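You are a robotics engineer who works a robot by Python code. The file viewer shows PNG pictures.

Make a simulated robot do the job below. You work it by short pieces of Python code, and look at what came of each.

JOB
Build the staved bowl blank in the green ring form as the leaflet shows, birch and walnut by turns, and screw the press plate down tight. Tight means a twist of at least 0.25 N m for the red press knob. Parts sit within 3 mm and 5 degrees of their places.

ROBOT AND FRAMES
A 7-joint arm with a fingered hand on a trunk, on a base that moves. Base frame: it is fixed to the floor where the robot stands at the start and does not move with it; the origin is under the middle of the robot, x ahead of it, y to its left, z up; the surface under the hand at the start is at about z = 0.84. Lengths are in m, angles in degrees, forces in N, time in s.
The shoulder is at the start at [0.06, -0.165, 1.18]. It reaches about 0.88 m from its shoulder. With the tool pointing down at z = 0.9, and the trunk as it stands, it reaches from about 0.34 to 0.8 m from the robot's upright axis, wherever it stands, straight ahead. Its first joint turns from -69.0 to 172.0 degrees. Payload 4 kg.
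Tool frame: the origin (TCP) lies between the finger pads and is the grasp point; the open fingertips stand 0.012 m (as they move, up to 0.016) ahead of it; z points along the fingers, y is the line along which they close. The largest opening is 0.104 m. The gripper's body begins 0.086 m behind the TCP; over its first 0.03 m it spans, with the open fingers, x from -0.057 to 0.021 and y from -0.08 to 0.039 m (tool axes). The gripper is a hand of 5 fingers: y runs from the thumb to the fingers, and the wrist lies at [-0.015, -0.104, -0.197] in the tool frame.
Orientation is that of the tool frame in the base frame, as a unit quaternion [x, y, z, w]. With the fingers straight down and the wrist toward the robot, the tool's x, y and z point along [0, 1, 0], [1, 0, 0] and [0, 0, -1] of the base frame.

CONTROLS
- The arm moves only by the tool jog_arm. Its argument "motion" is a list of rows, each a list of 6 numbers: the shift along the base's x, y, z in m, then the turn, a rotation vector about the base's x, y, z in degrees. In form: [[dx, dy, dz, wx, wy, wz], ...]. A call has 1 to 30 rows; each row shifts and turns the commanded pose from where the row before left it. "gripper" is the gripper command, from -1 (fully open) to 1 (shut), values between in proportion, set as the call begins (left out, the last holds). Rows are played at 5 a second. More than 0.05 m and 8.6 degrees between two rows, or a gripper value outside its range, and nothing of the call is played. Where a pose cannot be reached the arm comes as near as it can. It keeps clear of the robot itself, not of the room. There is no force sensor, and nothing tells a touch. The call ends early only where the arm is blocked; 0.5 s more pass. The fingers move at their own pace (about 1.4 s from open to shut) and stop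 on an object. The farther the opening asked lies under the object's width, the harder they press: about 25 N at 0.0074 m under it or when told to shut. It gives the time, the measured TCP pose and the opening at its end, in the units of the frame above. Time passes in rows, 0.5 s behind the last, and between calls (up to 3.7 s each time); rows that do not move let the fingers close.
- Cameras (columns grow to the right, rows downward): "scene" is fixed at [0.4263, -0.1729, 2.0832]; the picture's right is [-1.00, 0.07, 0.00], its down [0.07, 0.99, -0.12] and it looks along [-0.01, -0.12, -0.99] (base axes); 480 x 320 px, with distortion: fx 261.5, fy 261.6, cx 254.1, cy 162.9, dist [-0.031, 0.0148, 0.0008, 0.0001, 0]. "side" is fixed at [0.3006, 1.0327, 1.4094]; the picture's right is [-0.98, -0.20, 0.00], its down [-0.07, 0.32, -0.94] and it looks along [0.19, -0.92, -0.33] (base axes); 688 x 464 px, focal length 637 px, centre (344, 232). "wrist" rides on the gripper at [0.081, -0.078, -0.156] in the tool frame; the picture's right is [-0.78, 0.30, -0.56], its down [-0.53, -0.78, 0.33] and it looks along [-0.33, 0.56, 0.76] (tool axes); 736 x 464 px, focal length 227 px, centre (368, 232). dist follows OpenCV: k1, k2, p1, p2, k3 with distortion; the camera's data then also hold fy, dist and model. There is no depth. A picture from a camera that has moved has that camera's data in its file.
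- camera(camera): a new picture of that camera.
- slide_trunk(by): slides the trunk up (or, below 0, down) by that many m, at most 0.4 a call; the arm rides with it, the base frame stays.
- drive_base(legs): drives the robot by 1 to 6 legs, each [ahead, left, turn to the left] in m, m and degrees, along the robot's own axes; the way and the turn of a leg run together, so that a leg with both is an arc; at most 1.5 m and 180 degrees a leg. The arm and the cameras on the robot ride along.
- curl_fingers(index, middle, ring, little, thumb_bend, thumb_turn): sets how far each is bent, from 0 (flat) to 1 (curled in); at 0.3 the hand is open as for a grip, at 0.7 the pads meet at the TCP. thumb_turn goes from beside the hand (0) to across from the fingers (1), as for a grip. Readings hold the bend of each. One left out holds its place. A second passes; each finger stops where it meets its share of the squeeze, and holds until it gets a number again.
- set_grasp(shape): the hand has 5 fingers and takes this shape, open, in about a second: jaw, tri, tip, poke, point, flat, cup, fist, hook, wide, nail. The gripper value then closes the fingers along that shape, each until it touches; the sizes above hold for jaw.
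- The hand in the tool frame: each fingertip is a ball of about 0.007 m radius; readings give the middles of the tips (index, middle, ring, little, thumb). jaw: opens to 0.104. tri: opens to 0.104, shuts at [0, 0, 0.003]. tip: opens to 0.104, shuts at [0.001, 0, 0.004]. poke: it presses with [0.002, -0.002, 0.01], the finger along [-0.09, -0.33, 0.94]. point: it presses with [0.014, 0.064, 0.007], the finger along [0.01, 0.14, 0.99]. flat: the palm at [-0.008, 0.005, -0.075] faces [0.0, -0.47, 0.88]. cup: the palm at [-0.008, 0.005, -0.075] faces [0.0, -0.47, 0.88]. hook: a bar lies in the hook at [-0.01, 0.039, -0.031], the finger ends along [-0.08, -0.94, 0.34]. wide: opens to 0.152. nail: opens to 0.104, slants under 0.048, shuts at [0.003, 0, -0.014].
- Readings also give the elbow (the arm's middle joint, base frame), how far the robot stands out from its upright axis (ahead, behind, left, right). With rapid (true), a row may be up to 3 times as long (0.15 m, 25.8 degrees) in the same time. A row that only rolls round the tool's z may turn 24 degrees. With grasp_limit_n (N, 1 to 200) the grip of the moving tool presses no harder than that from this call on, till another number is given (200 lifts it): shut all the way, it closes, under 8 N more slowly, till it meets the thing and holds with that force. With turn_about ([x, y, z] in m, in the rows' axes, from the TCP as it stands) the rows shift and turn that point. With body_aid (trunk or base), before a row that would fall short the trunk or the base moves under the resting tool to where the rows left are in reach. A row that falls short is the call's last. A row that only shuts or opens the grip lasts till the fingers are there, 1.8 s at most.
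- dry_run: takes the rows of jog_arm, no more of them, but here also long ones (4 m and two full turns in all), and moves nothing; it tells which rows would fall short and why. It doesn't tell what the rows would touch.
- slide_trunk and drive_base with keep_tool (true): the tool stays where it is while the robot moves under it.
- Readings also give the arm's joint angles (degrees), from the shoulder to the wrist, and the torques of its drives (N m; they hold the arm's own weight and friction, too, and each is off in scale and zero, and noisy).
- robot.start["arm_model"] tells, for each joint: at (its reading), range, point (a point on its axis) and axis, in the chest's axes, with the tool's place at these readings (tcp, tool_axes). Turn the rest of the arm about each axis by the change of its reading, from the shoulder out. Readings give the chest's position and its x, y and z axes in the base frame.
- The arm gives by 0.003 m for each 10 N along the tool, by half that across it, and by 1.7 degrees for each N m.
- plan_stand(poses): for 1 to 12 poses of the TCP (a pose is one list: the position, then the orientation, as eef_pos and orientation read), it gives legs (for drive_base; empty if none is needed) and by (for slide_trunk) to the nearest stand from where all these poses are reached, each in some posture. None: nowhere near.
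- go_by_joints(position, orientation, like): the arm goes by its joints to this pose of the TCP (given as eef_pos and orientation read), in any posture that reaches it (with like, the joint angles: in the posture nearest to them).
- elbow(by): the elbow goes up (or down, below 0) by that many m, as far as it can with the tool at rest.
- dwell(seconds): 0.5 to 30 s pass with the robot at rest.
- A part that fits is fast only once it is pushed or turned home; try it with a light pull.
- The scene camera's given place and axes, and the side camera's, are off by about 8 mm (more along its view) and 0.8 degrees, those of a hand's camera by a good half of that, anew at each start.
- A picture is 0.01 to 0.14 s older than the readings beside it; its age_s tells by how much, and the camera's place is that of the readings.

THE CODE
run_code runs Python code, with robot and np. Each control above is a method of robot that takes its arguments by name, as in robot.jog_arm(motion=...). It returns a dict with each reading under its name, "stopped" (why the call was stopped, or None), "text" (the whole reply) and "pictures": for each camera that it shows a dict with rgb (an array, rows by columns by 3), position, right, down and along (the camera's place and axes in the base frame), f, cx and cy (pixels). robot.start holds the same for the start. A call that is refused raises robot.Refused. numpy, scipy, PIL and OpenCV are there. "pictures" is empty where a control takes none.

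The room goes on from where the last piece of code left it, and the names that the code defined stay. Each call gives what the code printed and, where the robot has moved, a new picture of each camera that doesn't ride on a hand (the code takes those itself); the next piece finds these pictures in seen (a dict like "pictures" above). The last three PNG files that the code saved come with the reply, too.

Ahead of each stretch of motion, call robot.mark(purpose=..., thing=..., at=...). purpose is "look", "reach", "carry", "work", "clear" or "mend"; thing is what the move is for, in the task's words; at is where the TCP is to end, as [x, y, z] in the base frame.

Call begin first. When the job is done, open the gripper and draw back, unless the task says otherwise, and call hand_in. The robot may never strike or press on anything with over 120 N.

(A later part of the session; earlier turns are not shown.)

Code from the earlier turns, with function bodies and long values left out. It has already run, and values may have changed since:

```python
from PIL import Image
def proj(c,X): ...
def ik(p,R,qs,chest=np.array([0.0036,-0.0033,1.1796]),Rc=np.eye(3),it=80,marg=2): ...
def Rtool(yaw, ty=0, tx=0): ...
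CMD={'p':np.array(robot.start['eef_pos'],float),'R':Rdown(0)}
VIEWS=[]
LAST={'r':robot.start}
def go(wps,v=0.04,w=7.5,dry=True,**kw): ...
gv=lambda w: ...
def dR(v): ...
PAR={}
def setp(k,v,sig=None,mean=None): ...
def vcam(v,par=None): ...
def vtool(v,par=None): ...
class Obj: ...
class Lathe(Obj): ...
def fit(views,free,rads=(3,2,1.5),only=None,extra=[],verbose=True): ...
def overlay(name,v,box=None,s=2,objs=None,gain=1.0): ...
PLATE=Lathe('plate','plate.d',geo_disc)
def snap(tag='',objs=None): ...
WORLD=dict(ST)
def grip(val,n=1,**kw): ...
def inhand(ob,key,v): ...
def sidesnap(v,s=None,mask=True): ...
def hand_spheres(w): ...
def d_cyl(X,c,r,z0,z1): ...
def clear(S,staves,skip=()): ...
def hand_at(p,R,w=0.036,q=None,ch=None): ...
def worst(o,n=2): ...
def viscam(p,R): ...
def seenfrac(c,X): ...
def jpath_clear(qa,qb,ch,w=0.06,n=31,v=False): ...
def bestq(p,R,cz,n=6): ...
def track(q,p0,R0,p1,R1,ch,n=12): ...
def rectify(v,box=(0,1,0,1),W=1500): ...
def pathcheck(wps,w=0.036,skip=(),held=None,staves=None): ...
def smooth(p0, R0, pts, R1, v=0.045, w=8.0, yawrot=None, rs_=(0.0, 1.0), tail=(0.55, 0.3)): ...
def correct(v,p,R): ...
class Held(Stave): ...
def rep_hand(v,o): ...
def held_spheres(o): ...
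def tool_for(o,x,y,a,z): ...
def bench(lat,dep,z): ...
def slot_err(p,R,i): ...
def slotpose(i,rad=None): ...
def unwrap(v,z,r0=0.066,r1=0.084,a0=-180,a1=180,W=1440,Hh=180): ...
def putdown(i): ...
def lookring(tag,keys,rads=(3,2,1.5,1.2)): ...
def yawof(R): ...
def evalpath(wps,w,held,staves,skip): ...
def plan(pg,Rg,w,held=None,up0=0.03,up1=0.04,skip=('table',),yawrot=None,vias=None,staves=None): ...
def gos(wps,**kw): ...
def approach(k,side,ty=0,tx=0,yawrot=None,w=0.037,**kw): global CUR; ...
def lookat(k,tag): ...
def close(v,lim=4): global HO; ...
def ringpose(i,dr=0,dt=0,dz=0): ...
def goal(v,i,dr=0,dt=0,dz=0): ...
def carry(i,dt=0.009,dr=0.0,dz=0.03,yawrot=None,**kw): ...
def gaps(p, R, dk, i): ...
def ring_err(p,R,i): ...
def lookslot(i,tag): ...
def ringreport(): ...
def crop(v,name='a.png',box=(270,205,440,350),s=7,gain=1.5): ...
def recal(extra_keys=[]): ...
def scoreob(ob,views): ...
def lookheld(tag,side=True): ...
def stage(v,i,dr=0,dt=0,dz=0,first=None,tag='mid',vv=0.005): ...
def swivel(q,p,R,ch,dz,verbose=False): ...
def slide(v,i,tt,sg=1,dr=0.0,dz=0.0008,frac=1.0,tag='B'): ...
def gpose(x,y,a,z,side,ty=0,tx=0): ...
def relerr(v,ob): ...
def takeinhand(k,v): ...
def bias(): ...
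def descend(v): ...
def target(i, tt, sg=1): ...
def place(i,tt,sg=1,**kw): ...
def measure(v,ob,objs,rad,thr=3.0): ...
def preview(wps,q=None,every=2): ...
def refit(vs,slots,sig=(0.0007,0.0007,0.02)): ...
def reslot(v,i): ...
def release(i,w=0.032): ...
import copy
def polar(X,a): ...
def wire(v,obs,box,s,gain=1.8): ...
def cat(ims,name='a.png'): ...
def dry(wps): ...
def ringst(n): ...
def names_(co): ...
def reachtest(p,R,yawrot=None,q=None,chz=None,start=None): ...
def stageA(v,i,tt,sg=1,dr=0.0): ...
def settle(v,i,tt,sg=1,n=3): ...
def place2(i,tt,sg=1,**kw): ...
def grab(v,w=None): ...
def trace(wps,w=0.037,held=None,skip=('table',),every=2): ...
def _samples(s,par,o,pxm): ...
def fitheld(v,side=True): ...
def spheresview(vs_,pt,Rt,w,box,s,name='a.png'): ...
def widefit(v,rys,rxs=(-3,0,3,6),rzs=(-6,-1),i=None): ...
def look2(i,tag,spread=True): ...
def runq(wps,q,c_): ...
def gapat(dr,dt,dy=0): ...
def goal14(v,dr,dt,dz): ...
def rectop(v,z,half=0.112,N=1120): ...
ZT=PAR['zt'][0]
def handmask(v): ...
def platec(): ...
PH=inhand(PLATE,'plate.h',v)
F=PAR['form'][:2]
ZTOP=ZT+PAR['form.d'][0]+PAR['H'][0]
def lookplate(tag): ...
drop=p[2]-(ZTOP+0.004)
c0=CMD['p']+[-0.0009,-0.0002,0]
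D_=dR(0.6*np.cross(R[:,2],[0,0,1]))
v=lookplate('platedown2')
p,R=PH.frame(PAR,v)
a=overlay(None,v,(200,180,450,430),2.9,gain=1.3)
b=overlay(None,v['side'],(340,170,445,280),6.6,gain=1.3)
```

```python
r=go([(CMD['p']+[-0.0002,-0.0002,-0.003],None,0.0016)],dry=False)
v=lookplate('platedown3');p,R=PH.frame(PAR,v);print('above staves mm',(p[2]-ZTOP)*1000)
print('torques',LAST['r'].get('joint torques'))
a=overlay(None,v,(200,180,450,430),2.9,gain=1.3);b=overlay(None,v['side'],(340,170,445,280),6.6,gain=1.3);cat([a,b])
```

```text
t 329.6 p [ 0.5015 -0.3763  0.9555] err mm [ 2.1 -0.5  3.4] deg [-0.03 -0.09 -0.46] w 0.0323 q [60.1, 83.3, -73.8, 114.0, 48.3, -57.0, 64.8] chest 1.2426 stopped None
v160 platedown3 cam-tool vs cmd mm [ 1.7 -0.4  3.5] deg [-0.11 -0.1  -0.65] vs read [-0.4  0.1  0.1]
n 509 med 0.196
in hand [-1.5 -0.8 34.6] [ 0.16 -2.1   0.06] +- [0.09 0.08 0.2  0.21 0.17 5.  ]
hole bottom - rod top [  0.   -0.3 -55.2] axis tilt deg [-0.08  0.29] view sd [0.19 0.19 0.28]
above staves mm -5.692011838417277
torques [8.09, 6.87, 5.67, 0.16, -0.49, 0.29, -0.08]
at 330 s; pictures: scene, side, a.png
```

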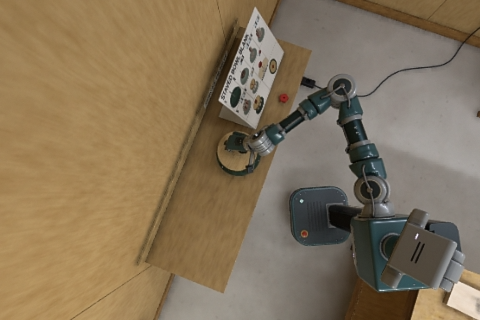

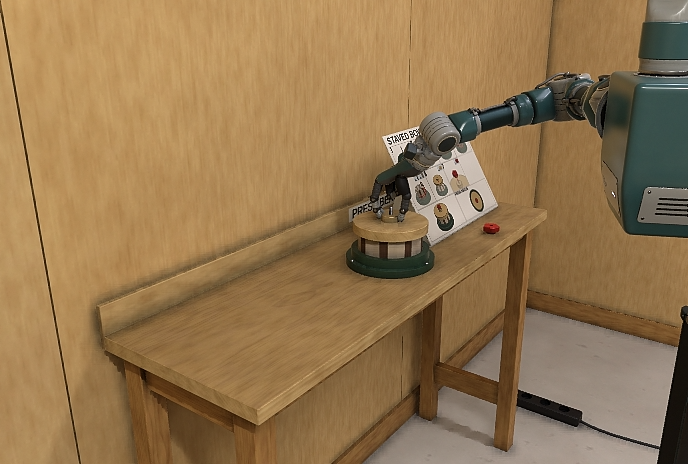

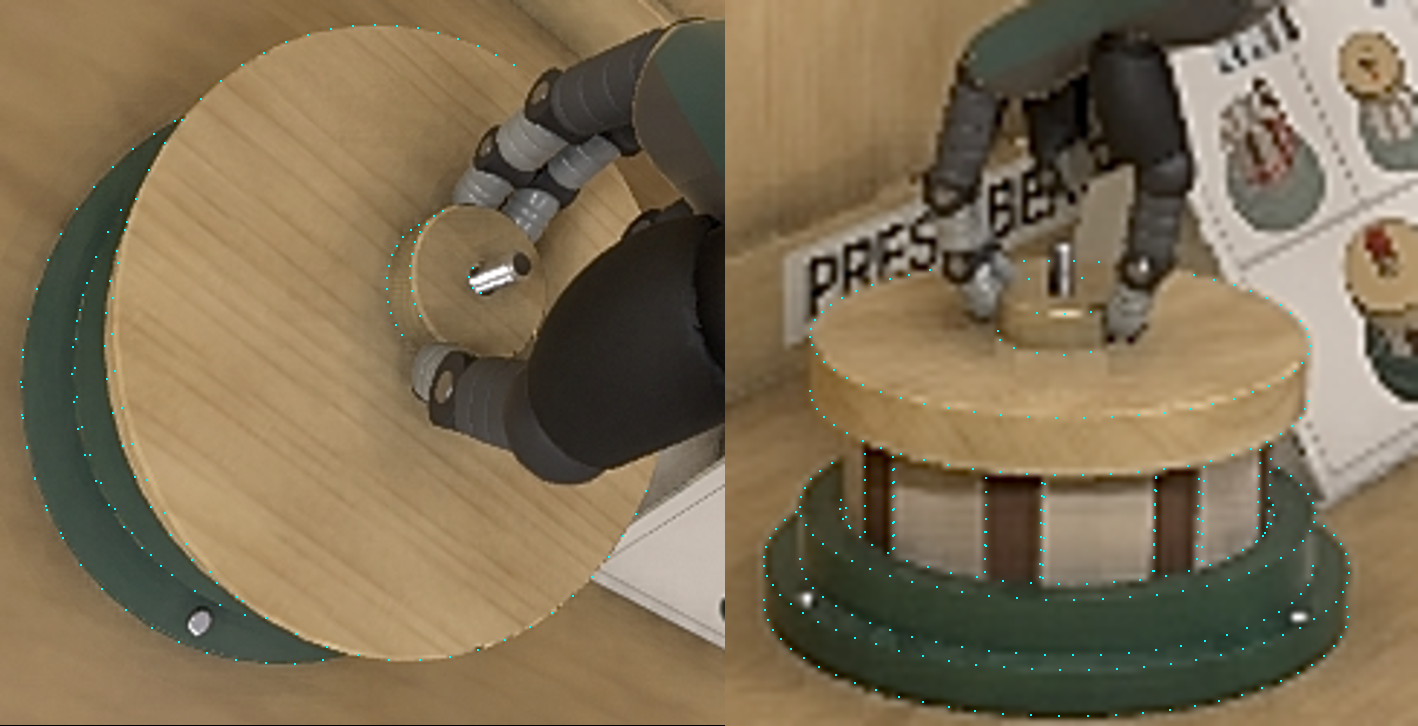

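```python
robot.mark(purpose='clear',thing='press plate',at=(CMD['p']+[0,0,0.06]).tolist())
p,R=PH.frame(PAR,v)
r=grip(gv(0.062),1);print('torques',LAST['r'].get('joint torques'))
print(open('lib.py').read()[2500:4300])
v125=[x for x in VIEWS if x['id']=='v125'][0];v126=[x for x in VIEWS if x['id']=='v126'][0]
K0=np.array([0.265,-0.631,0.855]);ims=[]
for x in VIEWS:
    c=vcam(x);d_=K0-c['position'];u=proj(c,K0)[0];dep=d_@c['R'][:,2]
    if dep>0.05 and 25<u[0]<711 and 25<u[1]<439:
        rgb=x['rgb'][int(u[1])-8:int(u[1])+8,int(u[0])-8:int(u[0])+8].astype(float);red=((rgb[...,0]>1.8*rgb[...,1])&(rgb[...,0]>70)).mean()
        if red>0.4: print(x['id'],x['tag'],np.round(u),'dist %.3f'%np.linalg.norm(d_),'elev %.0f'%np.degrees(np.arcsin(-d_[2]/np.linalg.norm(d_))),'az %.0f'%np.degrees(np.arctan2(-d_[1],-d_[0])))
```

```text
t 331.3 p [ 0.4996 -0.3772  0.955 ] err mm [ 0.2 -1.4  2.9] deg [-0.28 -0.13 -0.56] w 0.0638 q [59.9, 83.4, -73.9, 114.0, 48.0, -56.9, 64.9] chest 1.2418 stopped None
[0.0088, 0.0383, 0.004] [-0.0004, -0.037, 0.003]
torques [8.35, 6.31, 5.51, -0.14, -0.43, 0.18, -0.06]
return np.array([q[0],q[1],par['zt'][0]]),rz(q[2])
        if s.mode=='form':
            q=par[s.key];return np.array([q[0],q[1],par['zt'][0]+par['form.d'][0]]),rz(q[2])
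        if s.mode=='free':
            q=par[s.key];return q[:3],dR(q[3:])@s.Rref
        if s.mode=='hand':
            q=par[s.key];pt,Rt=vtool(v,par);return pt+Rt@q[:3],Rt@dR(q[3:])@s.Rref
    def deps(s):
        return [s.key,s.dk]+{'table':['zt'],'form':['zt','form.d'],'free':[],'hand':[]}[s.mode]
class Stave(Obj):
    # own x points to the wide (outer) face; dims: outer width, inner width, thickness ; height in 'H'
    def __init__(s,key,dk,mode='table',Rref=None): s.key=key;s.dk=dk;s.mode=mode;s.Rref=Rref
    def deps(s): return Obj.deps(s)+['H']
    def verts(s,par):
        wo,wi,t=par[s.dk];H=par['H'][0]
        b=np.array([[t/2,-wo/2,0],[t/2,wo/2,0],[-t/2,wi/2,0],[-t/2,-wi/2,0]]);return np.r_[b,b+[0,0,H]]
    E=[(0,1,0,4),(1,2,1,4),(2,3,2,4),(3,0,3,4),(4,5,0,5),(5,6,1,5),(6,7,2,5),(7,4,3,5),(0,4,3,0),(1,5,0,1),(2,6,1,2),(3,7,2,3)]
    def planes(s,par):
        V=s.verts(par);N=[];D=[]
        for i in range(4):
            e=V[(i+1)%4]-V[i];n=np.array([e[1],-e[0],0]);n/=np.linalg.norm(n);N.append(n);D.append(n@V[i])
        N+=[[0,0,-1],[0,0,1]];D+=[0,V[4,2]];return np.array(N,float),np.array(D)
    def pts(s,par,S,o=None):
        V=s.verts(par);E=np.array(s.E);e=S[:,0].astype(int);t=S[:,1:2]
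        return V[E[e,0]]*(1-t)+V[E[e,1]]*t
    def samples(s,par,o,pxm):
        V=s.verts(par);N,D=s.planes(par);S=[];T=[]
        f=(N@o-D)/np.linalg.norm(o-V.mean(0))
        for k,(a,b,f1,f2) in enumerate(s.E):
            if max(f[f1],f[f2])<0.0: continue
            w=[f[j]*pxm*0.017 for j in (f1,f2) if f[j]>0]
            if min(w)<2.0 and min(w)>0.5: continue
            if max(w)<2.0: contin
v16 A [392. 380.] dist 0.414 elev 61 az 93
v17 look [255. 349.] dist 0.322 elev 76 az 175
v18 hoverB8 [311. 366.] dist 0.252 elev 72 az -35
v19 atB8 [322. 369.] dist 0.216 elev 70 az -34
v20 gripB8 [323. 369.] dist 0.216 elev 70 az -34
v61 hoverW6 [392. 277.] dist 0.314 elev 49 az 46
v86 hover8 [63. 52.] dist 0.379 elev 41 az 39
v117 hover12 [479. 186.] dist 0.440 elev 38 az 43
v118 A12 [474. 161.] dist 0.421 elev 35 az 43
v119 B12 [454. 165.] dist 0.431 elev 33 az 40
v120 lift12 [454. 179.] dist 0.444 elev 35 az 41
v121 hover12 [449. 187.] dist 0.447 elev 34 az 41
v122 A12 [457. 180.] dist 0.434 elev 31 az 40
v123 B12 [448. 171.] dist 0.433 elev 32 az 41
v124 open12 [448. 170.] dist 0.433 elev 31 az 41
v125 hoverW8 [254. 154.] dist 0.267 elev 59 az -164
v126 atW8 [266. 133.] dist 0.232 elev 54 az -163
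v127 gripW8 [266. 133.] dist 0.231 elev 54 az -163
at 331 s; pictures: scene, side
```

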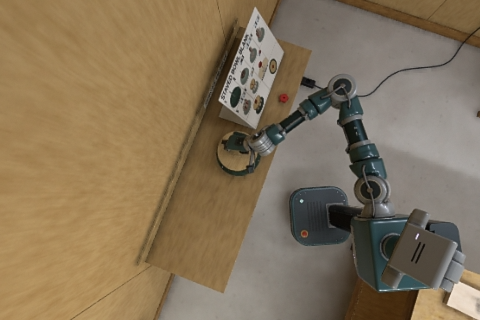

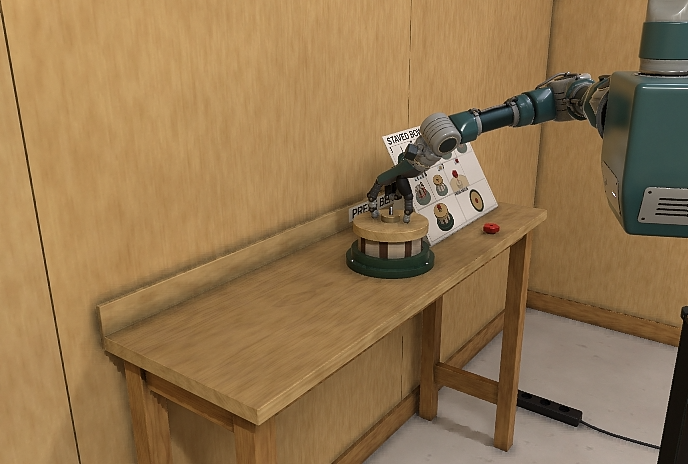

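```python
PL2=copy.copy(PLATE);PL2.key='plate.f';PL2.mode='free';PL2.Rref=np.eye(3)
setp('plate.f',np.r_[p,0,0,0],[0.002]*3+[0.03,0.03,1e-4]);WORLD['plate2']=PL2
v=snap('platerest');vs_=sidesnap(v);v['side']=vs_;fit([v,vs_],[v['id'],'plate.f'],rads=(2,1.5,1.2));print(np.round((PAR['plate.f'][:3]-[*F,ZTOP])*1000,1),np.degrees(PAR['plate.f'][3:]))
VB={x['id']:x for x in VIEWS}
ims=[]
for k in ('v19','v126','v61','v118','v86'):
    x=VB[k];u=proj(vcam(x),K0)[0];h=int(0.036*227/np.linalg.norm(K0-x['cam']['position'])*1.15)
    ims.append(overlay(None,x,(int(u[0])-h,int(u[1])-h,int(u[0])+h,int(u[1])+h),200/h,gain=1.3,objs=[]))
u=proj(vcam(vs_),K0)[0];ims.append(overlay(None,vs_,(int(u[0])-14,int(u[1])-14,int(u[0])+14,int(u[1])+14),400/28,gain=1.3,objs=[]))
im=Image.new('RGB',(1200,800));[im.paste(a,(400*(i%3),400*(i//3))) for i,a in enumerate(ims)];im.save('a.png')
overlay('b.png',VB['v126'],(300,0,560,230),5.5,objs=[])
```

```text
v161 platerest cam-tool vs cmd mm [ 0.7 -0.7  1.9] deg [-0.29 -0.08 -0.47] vs read [ 0.4  0.7 -1. ]
n 531 med 0.201
[-0.1 -0.1 -5.6] [-0.3438 -0.0177  0.    ]
at 331 s; pictures: a.png, b.png
```

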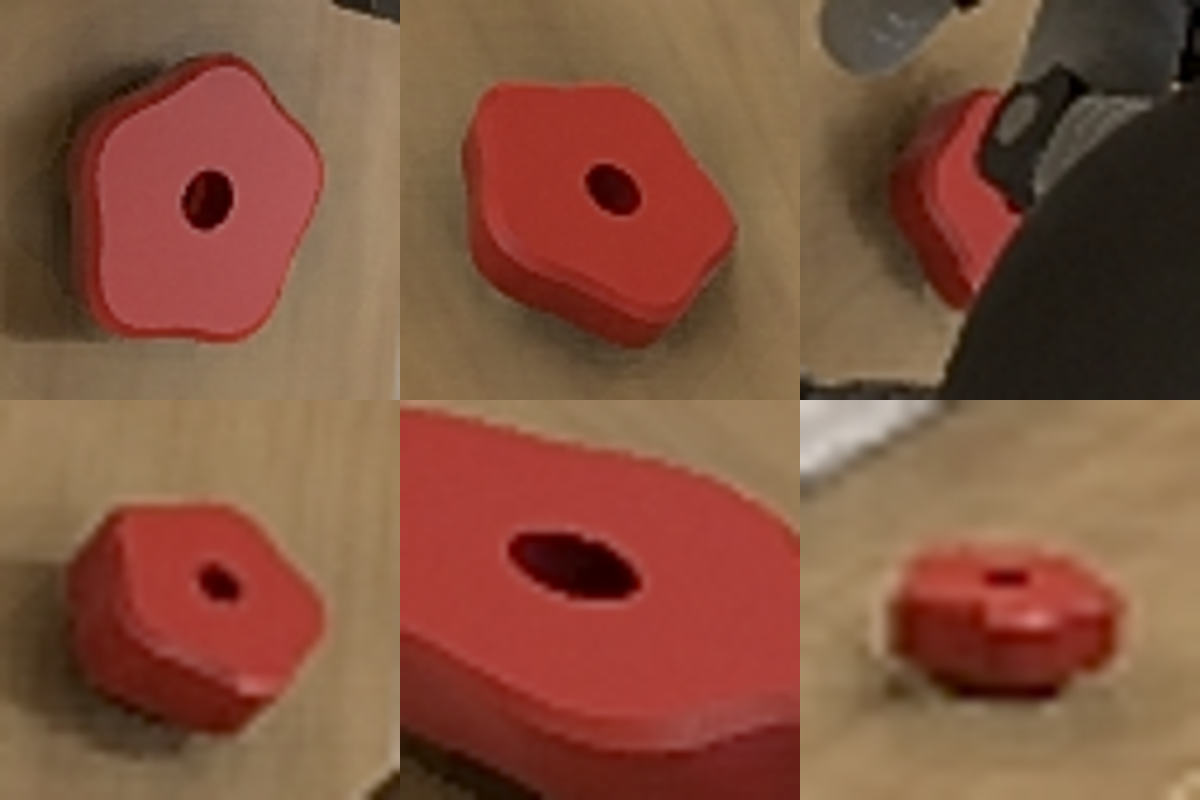

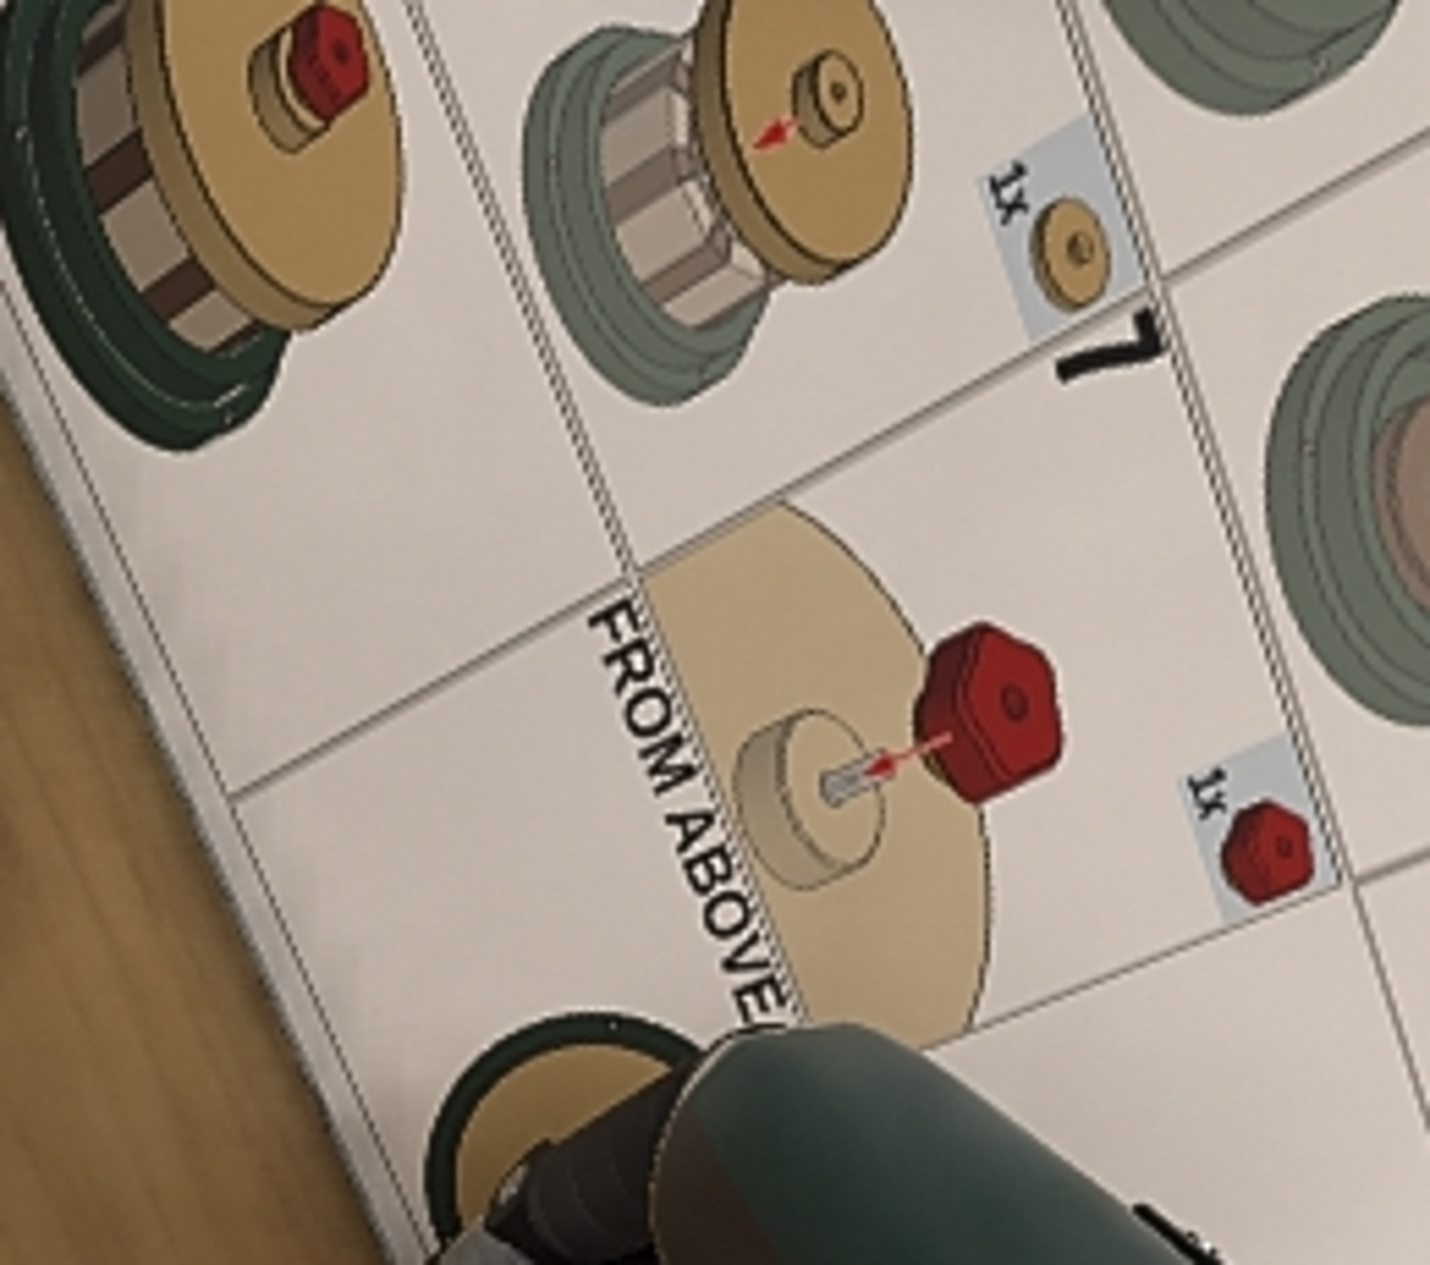

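```python
class Knob(Obj):
    # dims: mean radius, 5th and 10th harmonic, underside and top of the grip, hole radius; lobe at own +x
    def __init__(s,key,dk,mode='table',Rref=None): s.key=key;s.dk=dk;s.mode=mode;s.Rref=Rref
    def rad(s,par,t): d=par[s.dk];return d[0]+d[1]*np.cos(5*t)+d[2]*np.cos(10*t)
    def pts(s,par,S,o=None):
        d=par[s.dk];e=S[:,0].astype(int);t=S[:,1];r=np.where(e==2,d[5],s.rad(par,t)-np.where(e==0,0.0005,0.0004));z=np.where(e==2,d[4],np.where(e==0,d[4]-0.0005,d[3]+0.0004))
        return np.c_[r*np.cos(t),r*np.sin(t),z]
    def samples(s,par,o,pxm):
        d=par[s.dk];n=int(np.clip(2*np.pi*d[0]*pxm/2.2,15,80));t=np.arange(n)*2*np.pi/n
        P_=lambda t:np.c_[s.rad(par,t)*np.cos(t),s.rad(par,t)*np.sin(t)]
        X=P_(t);T=P_(t+1e-4)-X;T/=np.linalg.norm(T,axis=1)[:,None];N=np.c_[T[:,1],-T[:,0]];f=((o[:2]-X)*N).sum(1)/np.linalg.norm(o)
        S=[(0,a) for a in t[f<-0.03]]+[(1,a) for a in t[f>0.12]];TT=[np.r_[a,0] for a in T[f<-0.03]]+[np.r_[a,0] for a in T[f>0.12]]
        if d[5]*pxm>2.5:
            for a in np.arange(14)*2*np.pi/14: S.append((2,a));TT.append((-np.sin(a),np.cos(a),0))
        return np.array(S,float).reshape(-1,2),np.array(TT,float).reshape(-1,3)
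    def hit(s,par,X,o,grow=0.0):
        d=par[s.dk];L=Lathe('x','x',lambda _:([],[(0,d[0]+d[1],d[3],d[4])],[]));return L.hit({'x':0},X,o,grow)
KN=Knob('knob','knob.d')
kv=[]
for k in ('v17','v18','v19','v125','v126','v118','v121','v16'):
    x=dict(VB[k]);x['objs']=[KN];kv.append(x)
res=[]
for a in range(0,72,12):
    setp('knob.d',[0.0215,0.0014,0,0.007,0.021,0.004],[0.003,0.001,0.0005,0.004,0.003,0.001]);setp('knob',[0.265,-0.631,np.radians(a)],[0.005,0.005,1])
    fit(kv,['knob','knob.d'],rads=(4,3,2,1.5,1.2),verbose=False);res.append((scoreob(KN,kv),PAR['knob'].copy(),PAR['knob.d'].copy()))
res.sort(key=lambda a:-a[0][0])
for a in res[:3]: print(np.round(a[0],2),np.round(a[1][:2],4),round(np.degrees(a[1][2])%72,1),np.round(a[2]*1000,2))
PAR['knob'],PAR['knob.d']=res[0][1].copy(),res[0][2].copy()
ims=[]
for x in kv[:6]:
    u=proj(vcam(x),K0)[0];h=int(0.036*227/np.linalg.norm(K0-x['cam']['position'])*1.15)
    ims.append(overlay(None,x,(int(u[0])-h,int(u[1])-h,int(u[0])+h,int(u[1])+h),200/h,gain=1.3))
im=Image.new('RGB',(1200,800));[im.paste(a,(400*(i%3),400*(i//3))) for i,a in enumerate(ims)];im.save('a.png')
```

```text
[  0.83 472.  ] [ 0.2655 -0.6317] 63.4 [20.66 -1.45  0.02  6.32 19.13  4.13]
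[  0.83 476.  ] [ 0.2654 -0.6317] 27.5 [20.66  1.45  0.02  6.36 19.09  4.14]
[  0.83 476.  ] [ 0.2654 -0.6317] 27.5 [20.66  1.45  0.02  6.36 19.09  4.14]
at 331 s; pictures: a.png
```

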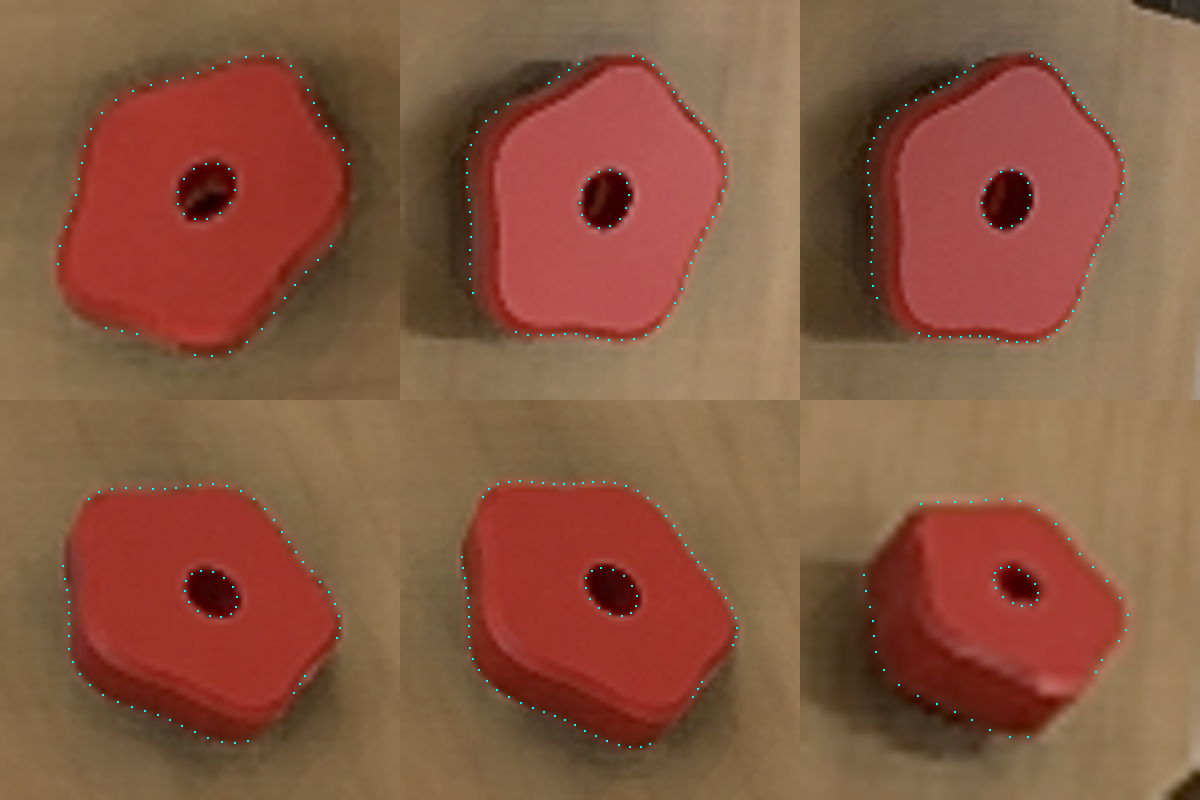

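```python
PAR['knob'],PAR['knob.d']=res[1][1].copy(),res[1][2].copy();PAR['knob'][2]=np.radians(27.5)
setp('knob',PAR['knob'],[0.001,0.001,0.03]);setp('knob.d',PAR['knob.d'],[0.0003]*3+[0.001,0.001,0.0003]);WORLD['knob']=KN
_hs0=hand_spheres
def hand_spheres(w):
    S=_hs0(w);a=S[:12].copy();b=a.copy();a[:,0]+=0.008;b[:,0]-=0.011;return np.r_[S,a,b]
_clear0=clear
def clear(S,staves,skip=()):
    o=_clear0(S,staves,skip);o.pop('plate',None);X=S[:,:3];r=S[:,3];F=PAR['form'][:2]
    if 'plate' not in skip: o['plate']=min((d_cyl(X,F,0.088,0,0.9408)-r).min(),(d_cyl(X,F,0.022,0,0.9556)-r).min())
    return o
c_=np.array(LAST['r']['chest position']);KP=np.r_[PAR['knob'][:2],ZT+0.013+0.0035]
for yaw in (-44.5,27.5,99.5):
    R=Rtool(yaw);p0=CMD['p']
    for rs_ in ((0.1,0.5),(0.1,0.9),(0.5,0.95)):
        wps=smooth(p0,CMD['R'],[p0+[0,0,0.04],p0+[0,0,0.065],[0.36,-0.49,1.0],KP+[0,0,0.08],KP],R,rs_=rs_,v=0.03,w=5);q,ok,m,Q=runq(wps,np.array(LAST['r']['joint angles']),c_)
        print(yaw,rs_,np.round(q),ok,round(m),'j6max %.0f'%Q[:,5].max(),worst(clear(hand_at(KP,R,0.06,q,c_),{},skip=('table',)),2))
for z in (0.992,0.972):
  for sg in (1,-1):
    q=np.array(LAST['r']['joint angles']);pz=np.r_[F,z];q,ok=ik(pz,Rtool(-20),q,c_)
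    for yaw in np.arange(-20,sg*185,sg*5):
        q,ok=ik(pz,Rtool(yaw),q,c_)
        if yaw%20==0: print(z,yaw,np.round(q),ok,worst(clear(hand_at(pz,Rtool(yaw),0.066,q,c_),{},skip=('table','rod','plate','form')),2))
```

```text
-44.5 (0.1, 0.5) [  65.  110. -111.   98.   37.  -21.   79.] True 21 j6max -21 [('leaflet', 31), ('rib', 89)]
-44.5 (0.1, 0.9) [  68.  110. -113.   98.   39.  -22.   76.] True 22 j6max -22 [('leaflet', 31), ('rib', 89)]
-44.5 (0.5, 0.95) [  73.  111. -115.   98.   41.  -23.   73.] True 24 j6max -23 [('leaflet', 31), ('rib', 89)]
27.5 (0.1, 0.5) [  83.  102. -125.   67.  158.  -50. -101.] True 6 j6max -39 [('leaflet', 37), ('rib', 81)]
27.5 (0.1, 0.9) [  91.  103. -129.   67.  153.  -51.  -98.] True 11 j6max -34 [('leaflet', 37), ('rib', 81)]
27.5 (0.5, 0.95) [  97.  105. -132.   67.  149.  -52.  -96.] True 15 j6max -27 [('leaflet', 37), ('rib', 81)]
99.5 (0.1, 0.5) [  50.   78.  -87.   34.  135.  -97. -154.] True 15 j6max -45 [('leaflet', 38), ('rib', 47)]
99.5 (0.1, 0.9) [  57.   78. -100.   34.  140.  -96. -155.] True 16 j6max -41 [('leaflet', 38), ('rib', 47)]
99.5 (0.5, 0.95) [  67.   77. -117.   34.  148.  -94. -157.] True 15 j6max -29 [('leaflet', 38), ('rib', 47)]
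0.992 -20 [ 64.  83. -71. 114.  53. -63.  60.] True [('leaflet', 95), ('wall', 184)]
0.992 0 [ 63.  86. -72. 110.  67. -50.  32.] True [('leaflet', 103), ('wall', 184)]
0.992 20 [ 64.  86. -71. 104.  88. -46.  -3.] True [('leaflet', 107), ('wall', 177)]
0.992 40 [ 64.  83. -70.  95. 107. -52. -36.] True [('leaflet', 100), ('wall', 176)]
0.992 60 [ 65.  78. -68.  86. 117. -66. -61.] True [('leaflet', 74), ('wall', 165)]
0.992 80 [ 67.  71. -68.  76. 119. -81. -80.] True [('leaflet', 51), ('wall', 129)]
0.992 100 [ 70.  65. -68.  68. 118. -95. -97.] True [('leaflet', 44), ('wall', 98)]
0.992 120 [  73.   58.  -70.   61.  113. -107. -114.] True [('leaflet', 56), ('wall', 76)]
0.992 140 [  80.   54.  -83.   58.  112. -113. -132.] True [('leaflet', 58), ('wall', 66)]
0.992 160 [  91.   51. -103.   58.  114. -113. -151.] True [('leaflet', 58), ('wall', 68)]
0.992 180 [  95.   49. -111.   63.  109. -113. -167.] True [('wall', 82), ('leaflet', 86)]
0.992 -20 [ 64.  83. -71. 114.  53. -63.  60.] True [('leaflet', 95), ('wall', 184)]
0.992 -40 [ 64.  78. -71. 115.  46. -79.  81.] True [('leaflet', 93), ('rib', 180)]
0.992 -60 [ 65.  71. -71. 112.  45. -95.  98.] True [('leaflet', 100), ('rib', 181)]
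0.992 -80 [  66.   65.  -70.  106.   47. -109.  114.] True [('leaflet', 96), ('rib', 181)]
0.992 -100 [  80.   60.  -86.   98.   59. -113.  134.] True [('leaflet', 97), ('wall', 151)]
0.992 -120 [  91.   56. -101.   89.   74. -113.  151.] True [('leaflet', 98), ('wall', 118)]
0.992 -140 [  96.   52. -108.   80.   88. -113.  166.] True [('wall', 97), ('leaflet', 105)]
0.992 -160 [ 112.   39. -145.   68.  120.  -99.  170.] False [('wall', 89), ('leaflet', 116)]
0.992 -180 [ 103.   36. -145.   47.  133. -108.  170.] False [('wall', 82), ('leaflet', 86)]
0.972 -20 [ 62.  83. -73. 114.  50. -61.  62.] True [('leaflet', 92), ('board', 180)]
0.972 0 [ 62.  85. -73. 110.  64. -47.  34.] True [('leaflet', 99), ('board', 180)]
0.972 20 [ 62.  85. -73. 103.  88. -43.  -3.] True [('leaflet', 104), ('wall', 177)]
0.972 40 [ 62.  82. -72.  95. 108. -50. -38.] True [('leaflet', 92), ('wall', 176)]
0.972 60 [ 63.  77. -70.  85. 118. -63. -63.] True [('leaflet', 63), ('wall', 165)]
0.972 80 [ 65.  71. -69.  76. 120. -78. -82.] True [('leaflet', 38), ('wall', 129)]
0.972 100 [ 68.  64. -69.  67. 118. -93. -99.] True [('leaflet', 30), ('wall', 98)]
0.972 120 [  71.   58.  -71.   60.  113. -105. -115.] True [('leaflet', 44), ('wall', 76)]
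0.972 140 [  75.   53.  -77.   57.  109. -113. -133.] True [('leaflet', 47), ('wall', 66)]
0.972 160 [  86.   51.  -97.   58.  110. -113. -151.] True [('leaflet', 47), ('wall', 68)]
0.972 180 [  90.   49. -105.   62.  106. -113. -167.] True [('leaflet', 77), ('wall', 82)]
0.972 -20 [ 62.  83. -73. 114.  50. -61.  62.] True [('leaflet', 92), ('board', 180)]
0.972 -40 [ 62.  77. -72. 114.  44. -77.  83.] True [('leaflet', 89), ('rib', 174)]
0.972 -60 [ 63.  71. -72. 111.  43. -93. 100.] True [('leaflet', 94), ('rib', 174)]
0.972 -80 [  64.   64.  -70.  106.   46. -107.  115.] True [('leaflet', 93), ('rib', 177)]
0.972 -100 [  74.   60.  -81.   98.   55. -113.  133.] True [('leaflet', 94), ('wall', 151)]
0.972 -120 [  86.   56.  -97.   89.   71. -113.  151.] True [('leaflet', 94), ('wall', 118)]
0.972 -140 [  90.   52. -104.   79.   85. -113.  166.] True [('wall', 97), ('leaflet', 100)]
0.972 -160 [ 109.   39. -145.   67.  120.  -98.  170.] False [('wall', 89), ('leaflet', 111)]
0.972 -180 [ 101.   35. -145.   46.  134. -107.  170.] False [('leaflet', 77), ('wall', 82)]
at 331 s; pictures: none, as the robot has not moved
```

```python
Rk=Rtool(27.5);PINK=np.array([0.0003,0.0,0.0036]);KG=0.0128
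def knobc(): return np.r_[PAR['knob'][:2],ZT+KG]
p0=CMD['p'];pk=knobc()-Rk@PINK;pg=pk+[0,0,0.04]
wps=smooth(p0,CMD['R'],[p0+[0,0,0.04],p0+[0,0,0.06],[0.37,-0.475,1.005],np.r_[pg[:2]+[0.005,0.012],0.95],pg],Rk,rs_=(0.3,0.95))
q=trace(wps,0.062,every=1,skip=('table','form'))
robot.mark(purpose='reach',thing='red press knob',at=pk.tolist())
r=gos(wps,gripper=gv(0.062))
v=snap('hoverknob');setp('knob',PAR['knob'],[0.001,0.001,0.03]);fit([v],[v['id'],'knob'],rads=(4,3,2,1.5,1.2));print(scoreob(KN,[v]),PAR['knob'][:2],np.degrees(PAR['knob'][2]))
overlay('a.png',v,(240,200,440,380),6,gain=1.3)
```

```text
[ 0.499 -0.376  0.974] -20 [ 61.  84. -73. 114.  52. -58.  62.] True [('plate', 13), ('rod', 20), ('B6', 38)]
   [ 0.49  -0.383  1.008] -20 [ 64.  87. -70. 116.  57. -61.  58.] True [('rod', 31), ('plate', 42), ('W2', 70)]
   [ 0.456 -0.409  1.009] -20 [ 63.  95. -71. 118.  59. -56.  56.] True [('rod', 39), ('plate', 45), ('B7', 72)]
   [ 0.422 -0.436  1.008] -17 [ 61. 103. -73. 119.  64. -48.  48.] True [('plate', 55), ('leaflet', 67), ('rod', 68)]
   [ 0.39  -0.464  1.003] -10 [ 59. 109. -76. 117.  76. -38.  29.] True [('plate', 56), ('leaflet', 63), ('W1', 75)]
   [ 0.361 -0.495  0.995] -3 [ 59. 114. -80. 113.  94. -31.   3.] True [('leaflet', 70), ('plate', 74), ('W1', 93)]
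   [ 0.335 -0.527  0.985] 4 [ 65. 115. -87. 106. 113. -33. -25.] True [('leaflet', 75), ('rib', 85), ('plate', 102)]
   [ 0.311 -0.561  0.972] 11 [ 72. 116. -94.  98. 124. -40. -47.] True [('leaflet', 77), ('rib', 86), ('plate', 134)]
   [ 0.289 -0.594  0.956] 18 [  79.  114. -100.   88.  132.  -48.  -65.] True [('leaflet', 76), ('rib', 85), ('plate', 167)]
   [ 0.27  -0.622  0.931] 25 [  84.  111. -108.   77.  138.  -55.  -81.] True [('leaflet', 70), ('rib', 81), ('plate', 194)]
   [ 0.267 -0.629  0.909] 28 [  86.  109. -114.   72.  142.  -56.  -88.] True [('leaflet', 60), ('rib', 81), ('plate', 200)]
   [ 0.266 -0.632  0.896] 28 [  88.  107. -117.   71.  144.  -55.  -90.] True [('leaflet', 54), ('rib', 81), ('plate', 203)]
t 334.7 p [ 0.265  -0.6321  0.8976] err mm [-0.6 -0.2  1.5] deg [ 0.1  -0.06 -0.17] w 0.0614 q [92.0, 109.4, -118.1, 72.3, 139.3, -55.8, -87.3] chest 1.2438 stopped None
v162 hoverknob cam-tool vs cmd mm [ 0.5 -0.7  0.6] deg [ 0.06 -0.06 -0.3 ] vs read [ 1.1 -0.5 -0.9]
n 404 med 0.236
(np.float64(0.7652224326152637), 74) [ 0.2659 -0.6311] 27.85977073869902
at 335 s; pictures: scene, side, a.png
```

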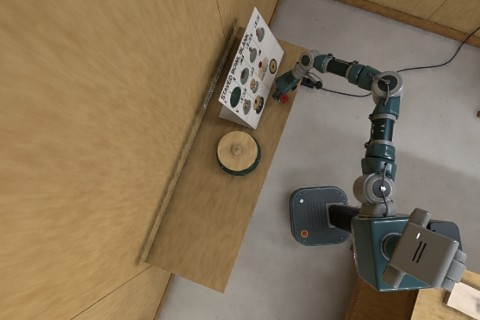

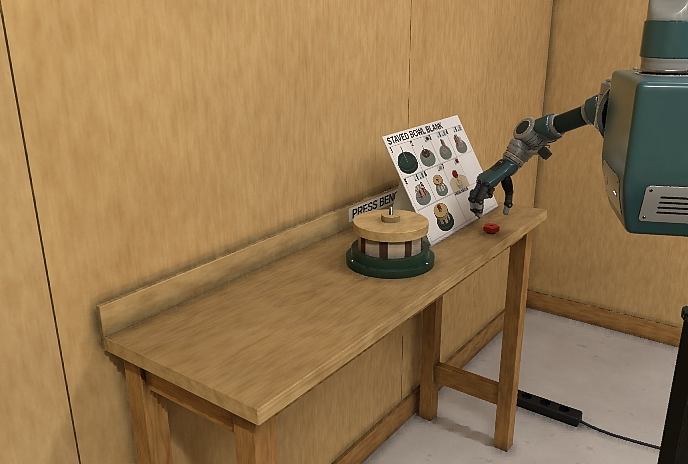

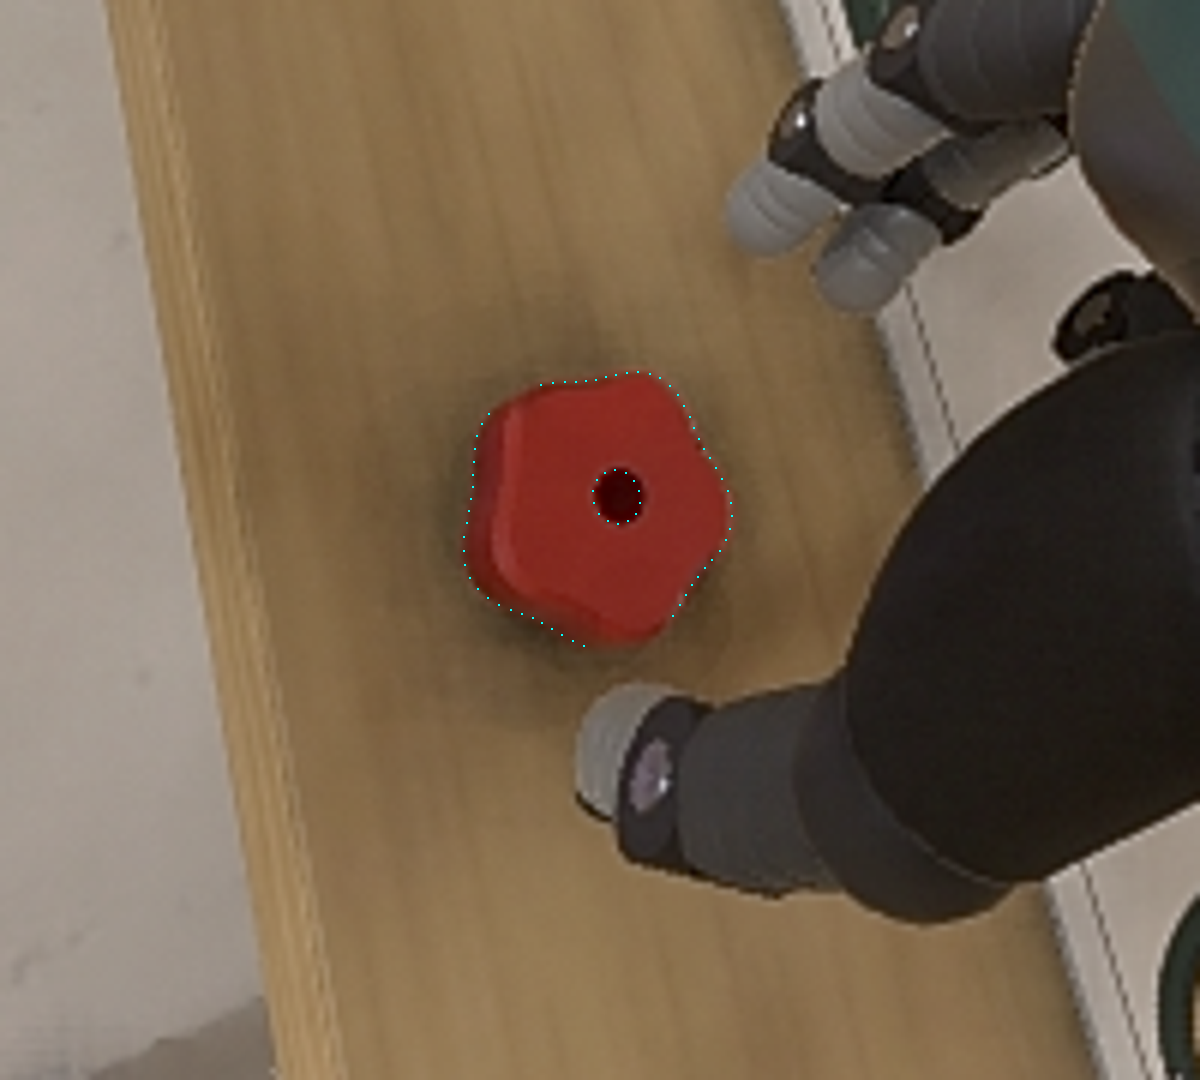

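```python
Rk=Rtool(np.degrees(PAR['knob'][2]));pk=knobc()-Rk@PINK
pn,Rn=correct(v,pk,Rk);pn=pn+[0,0,0.0]
r=go([(pn+[0,0,0.015],Rn,0.013),(pn+[0,0,0.003],Rn,0.006),(pn,Rn,0.003)],gripper=gv(0.056))
v=snap('atknob');setp('knob',PAR['knob'],[0.0005,0.0005,0.02]);fit([v],[v['id'],'knob'],rads=(3,2,1.5,1.2));pt,Rt=vtool(v)
e=Rt.T@(knobc()-pt)-PINK;print(scoreob(KN,[v]),'centring',np.round(e*1000,1),'tips z',[round((pt+Rt@v['tips'][i])[2]*1000-ZT*1000,1) for i in (0,1,4)])
if np.abs(e).max()<0.0016:
    r=grip(1,1,grasp_limit_n=15);print(np.round(np.array(r['fingertips']),4))
    KH=inhand(KN,'knob.h',v);WORLD.pop('knob');v=snap('knobgrip',list(WORLD.values())+[KH]);fit([v],['knob.h'],rads=(3,2,1.5,1.2),only=[KH]);rep_hand(v,KH);print(scoreob(KH,[v]))
overlay('a.png',v,(280,210,430,345),8,gain=1.3)
```

```text
t 336.2 p [ 0.2666 -0.6313  0.8563] err mm [0.8 0.4 1.4] deg [ 0.29 -0.06 -0.37] w 0.0559 q [97.2, 105.5, -130.9, 67.7, 147.3, -52.4, -95.2] chest 1.2438 stopped None
v163 atknob cam-tool vs cmd mm [ 1.4  0.1 -0.7] deg [ 0.19 -0.1  -0.17] vs read [ 0.6 -0.3 -2.1]
n 290 med 0.252
(np.float64(0.8110348311700587), 62) centring [ 0.3 -1.4 -1.5] tips z [np.float64(10.4), np.float64(10.6), np.float64(11.2)]
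t 337.9 p [ 0.2665 -0.6314  0.8564] err mm [0.7 0.3 1.5] deg [ 0.29 -0.06 -0.37] w 0.0355 q [97.2, 105.6, -130.8, 67.7, 147.3, -52.4, -95.1] chest 1.2438 stopped None
[0.0092, 0.0235, 0.004] [-0.0007, -0.0264, 0.0037]
[[ 0.0092  0.0235  0.004 ]
 [-0.0082  0.0237  0.003 ]
 [-0.0248 -0.0072 -0.0605]
 [-0.0359 -0.0083 -0.0671]
 [-0.0007 -0.0264  0.0037]]
v164 knobgrip cam-tool vs cmd mm [ 1.3 -0.1 -0.5] deg [ 0.16 -0.14 -0.2 ] vs read [ 0.6 -0.3 -2. ]
n 40 med 0.139
in hand [ 2.4 -1.3 12.8] [1.24 1.85 1.46] +- [0.82 0.8  1.03 2.25 1.89 1.78]
(np.float64(0.8975456638398113), 40)
at 338 s; pictures: scene, side, a.png
```

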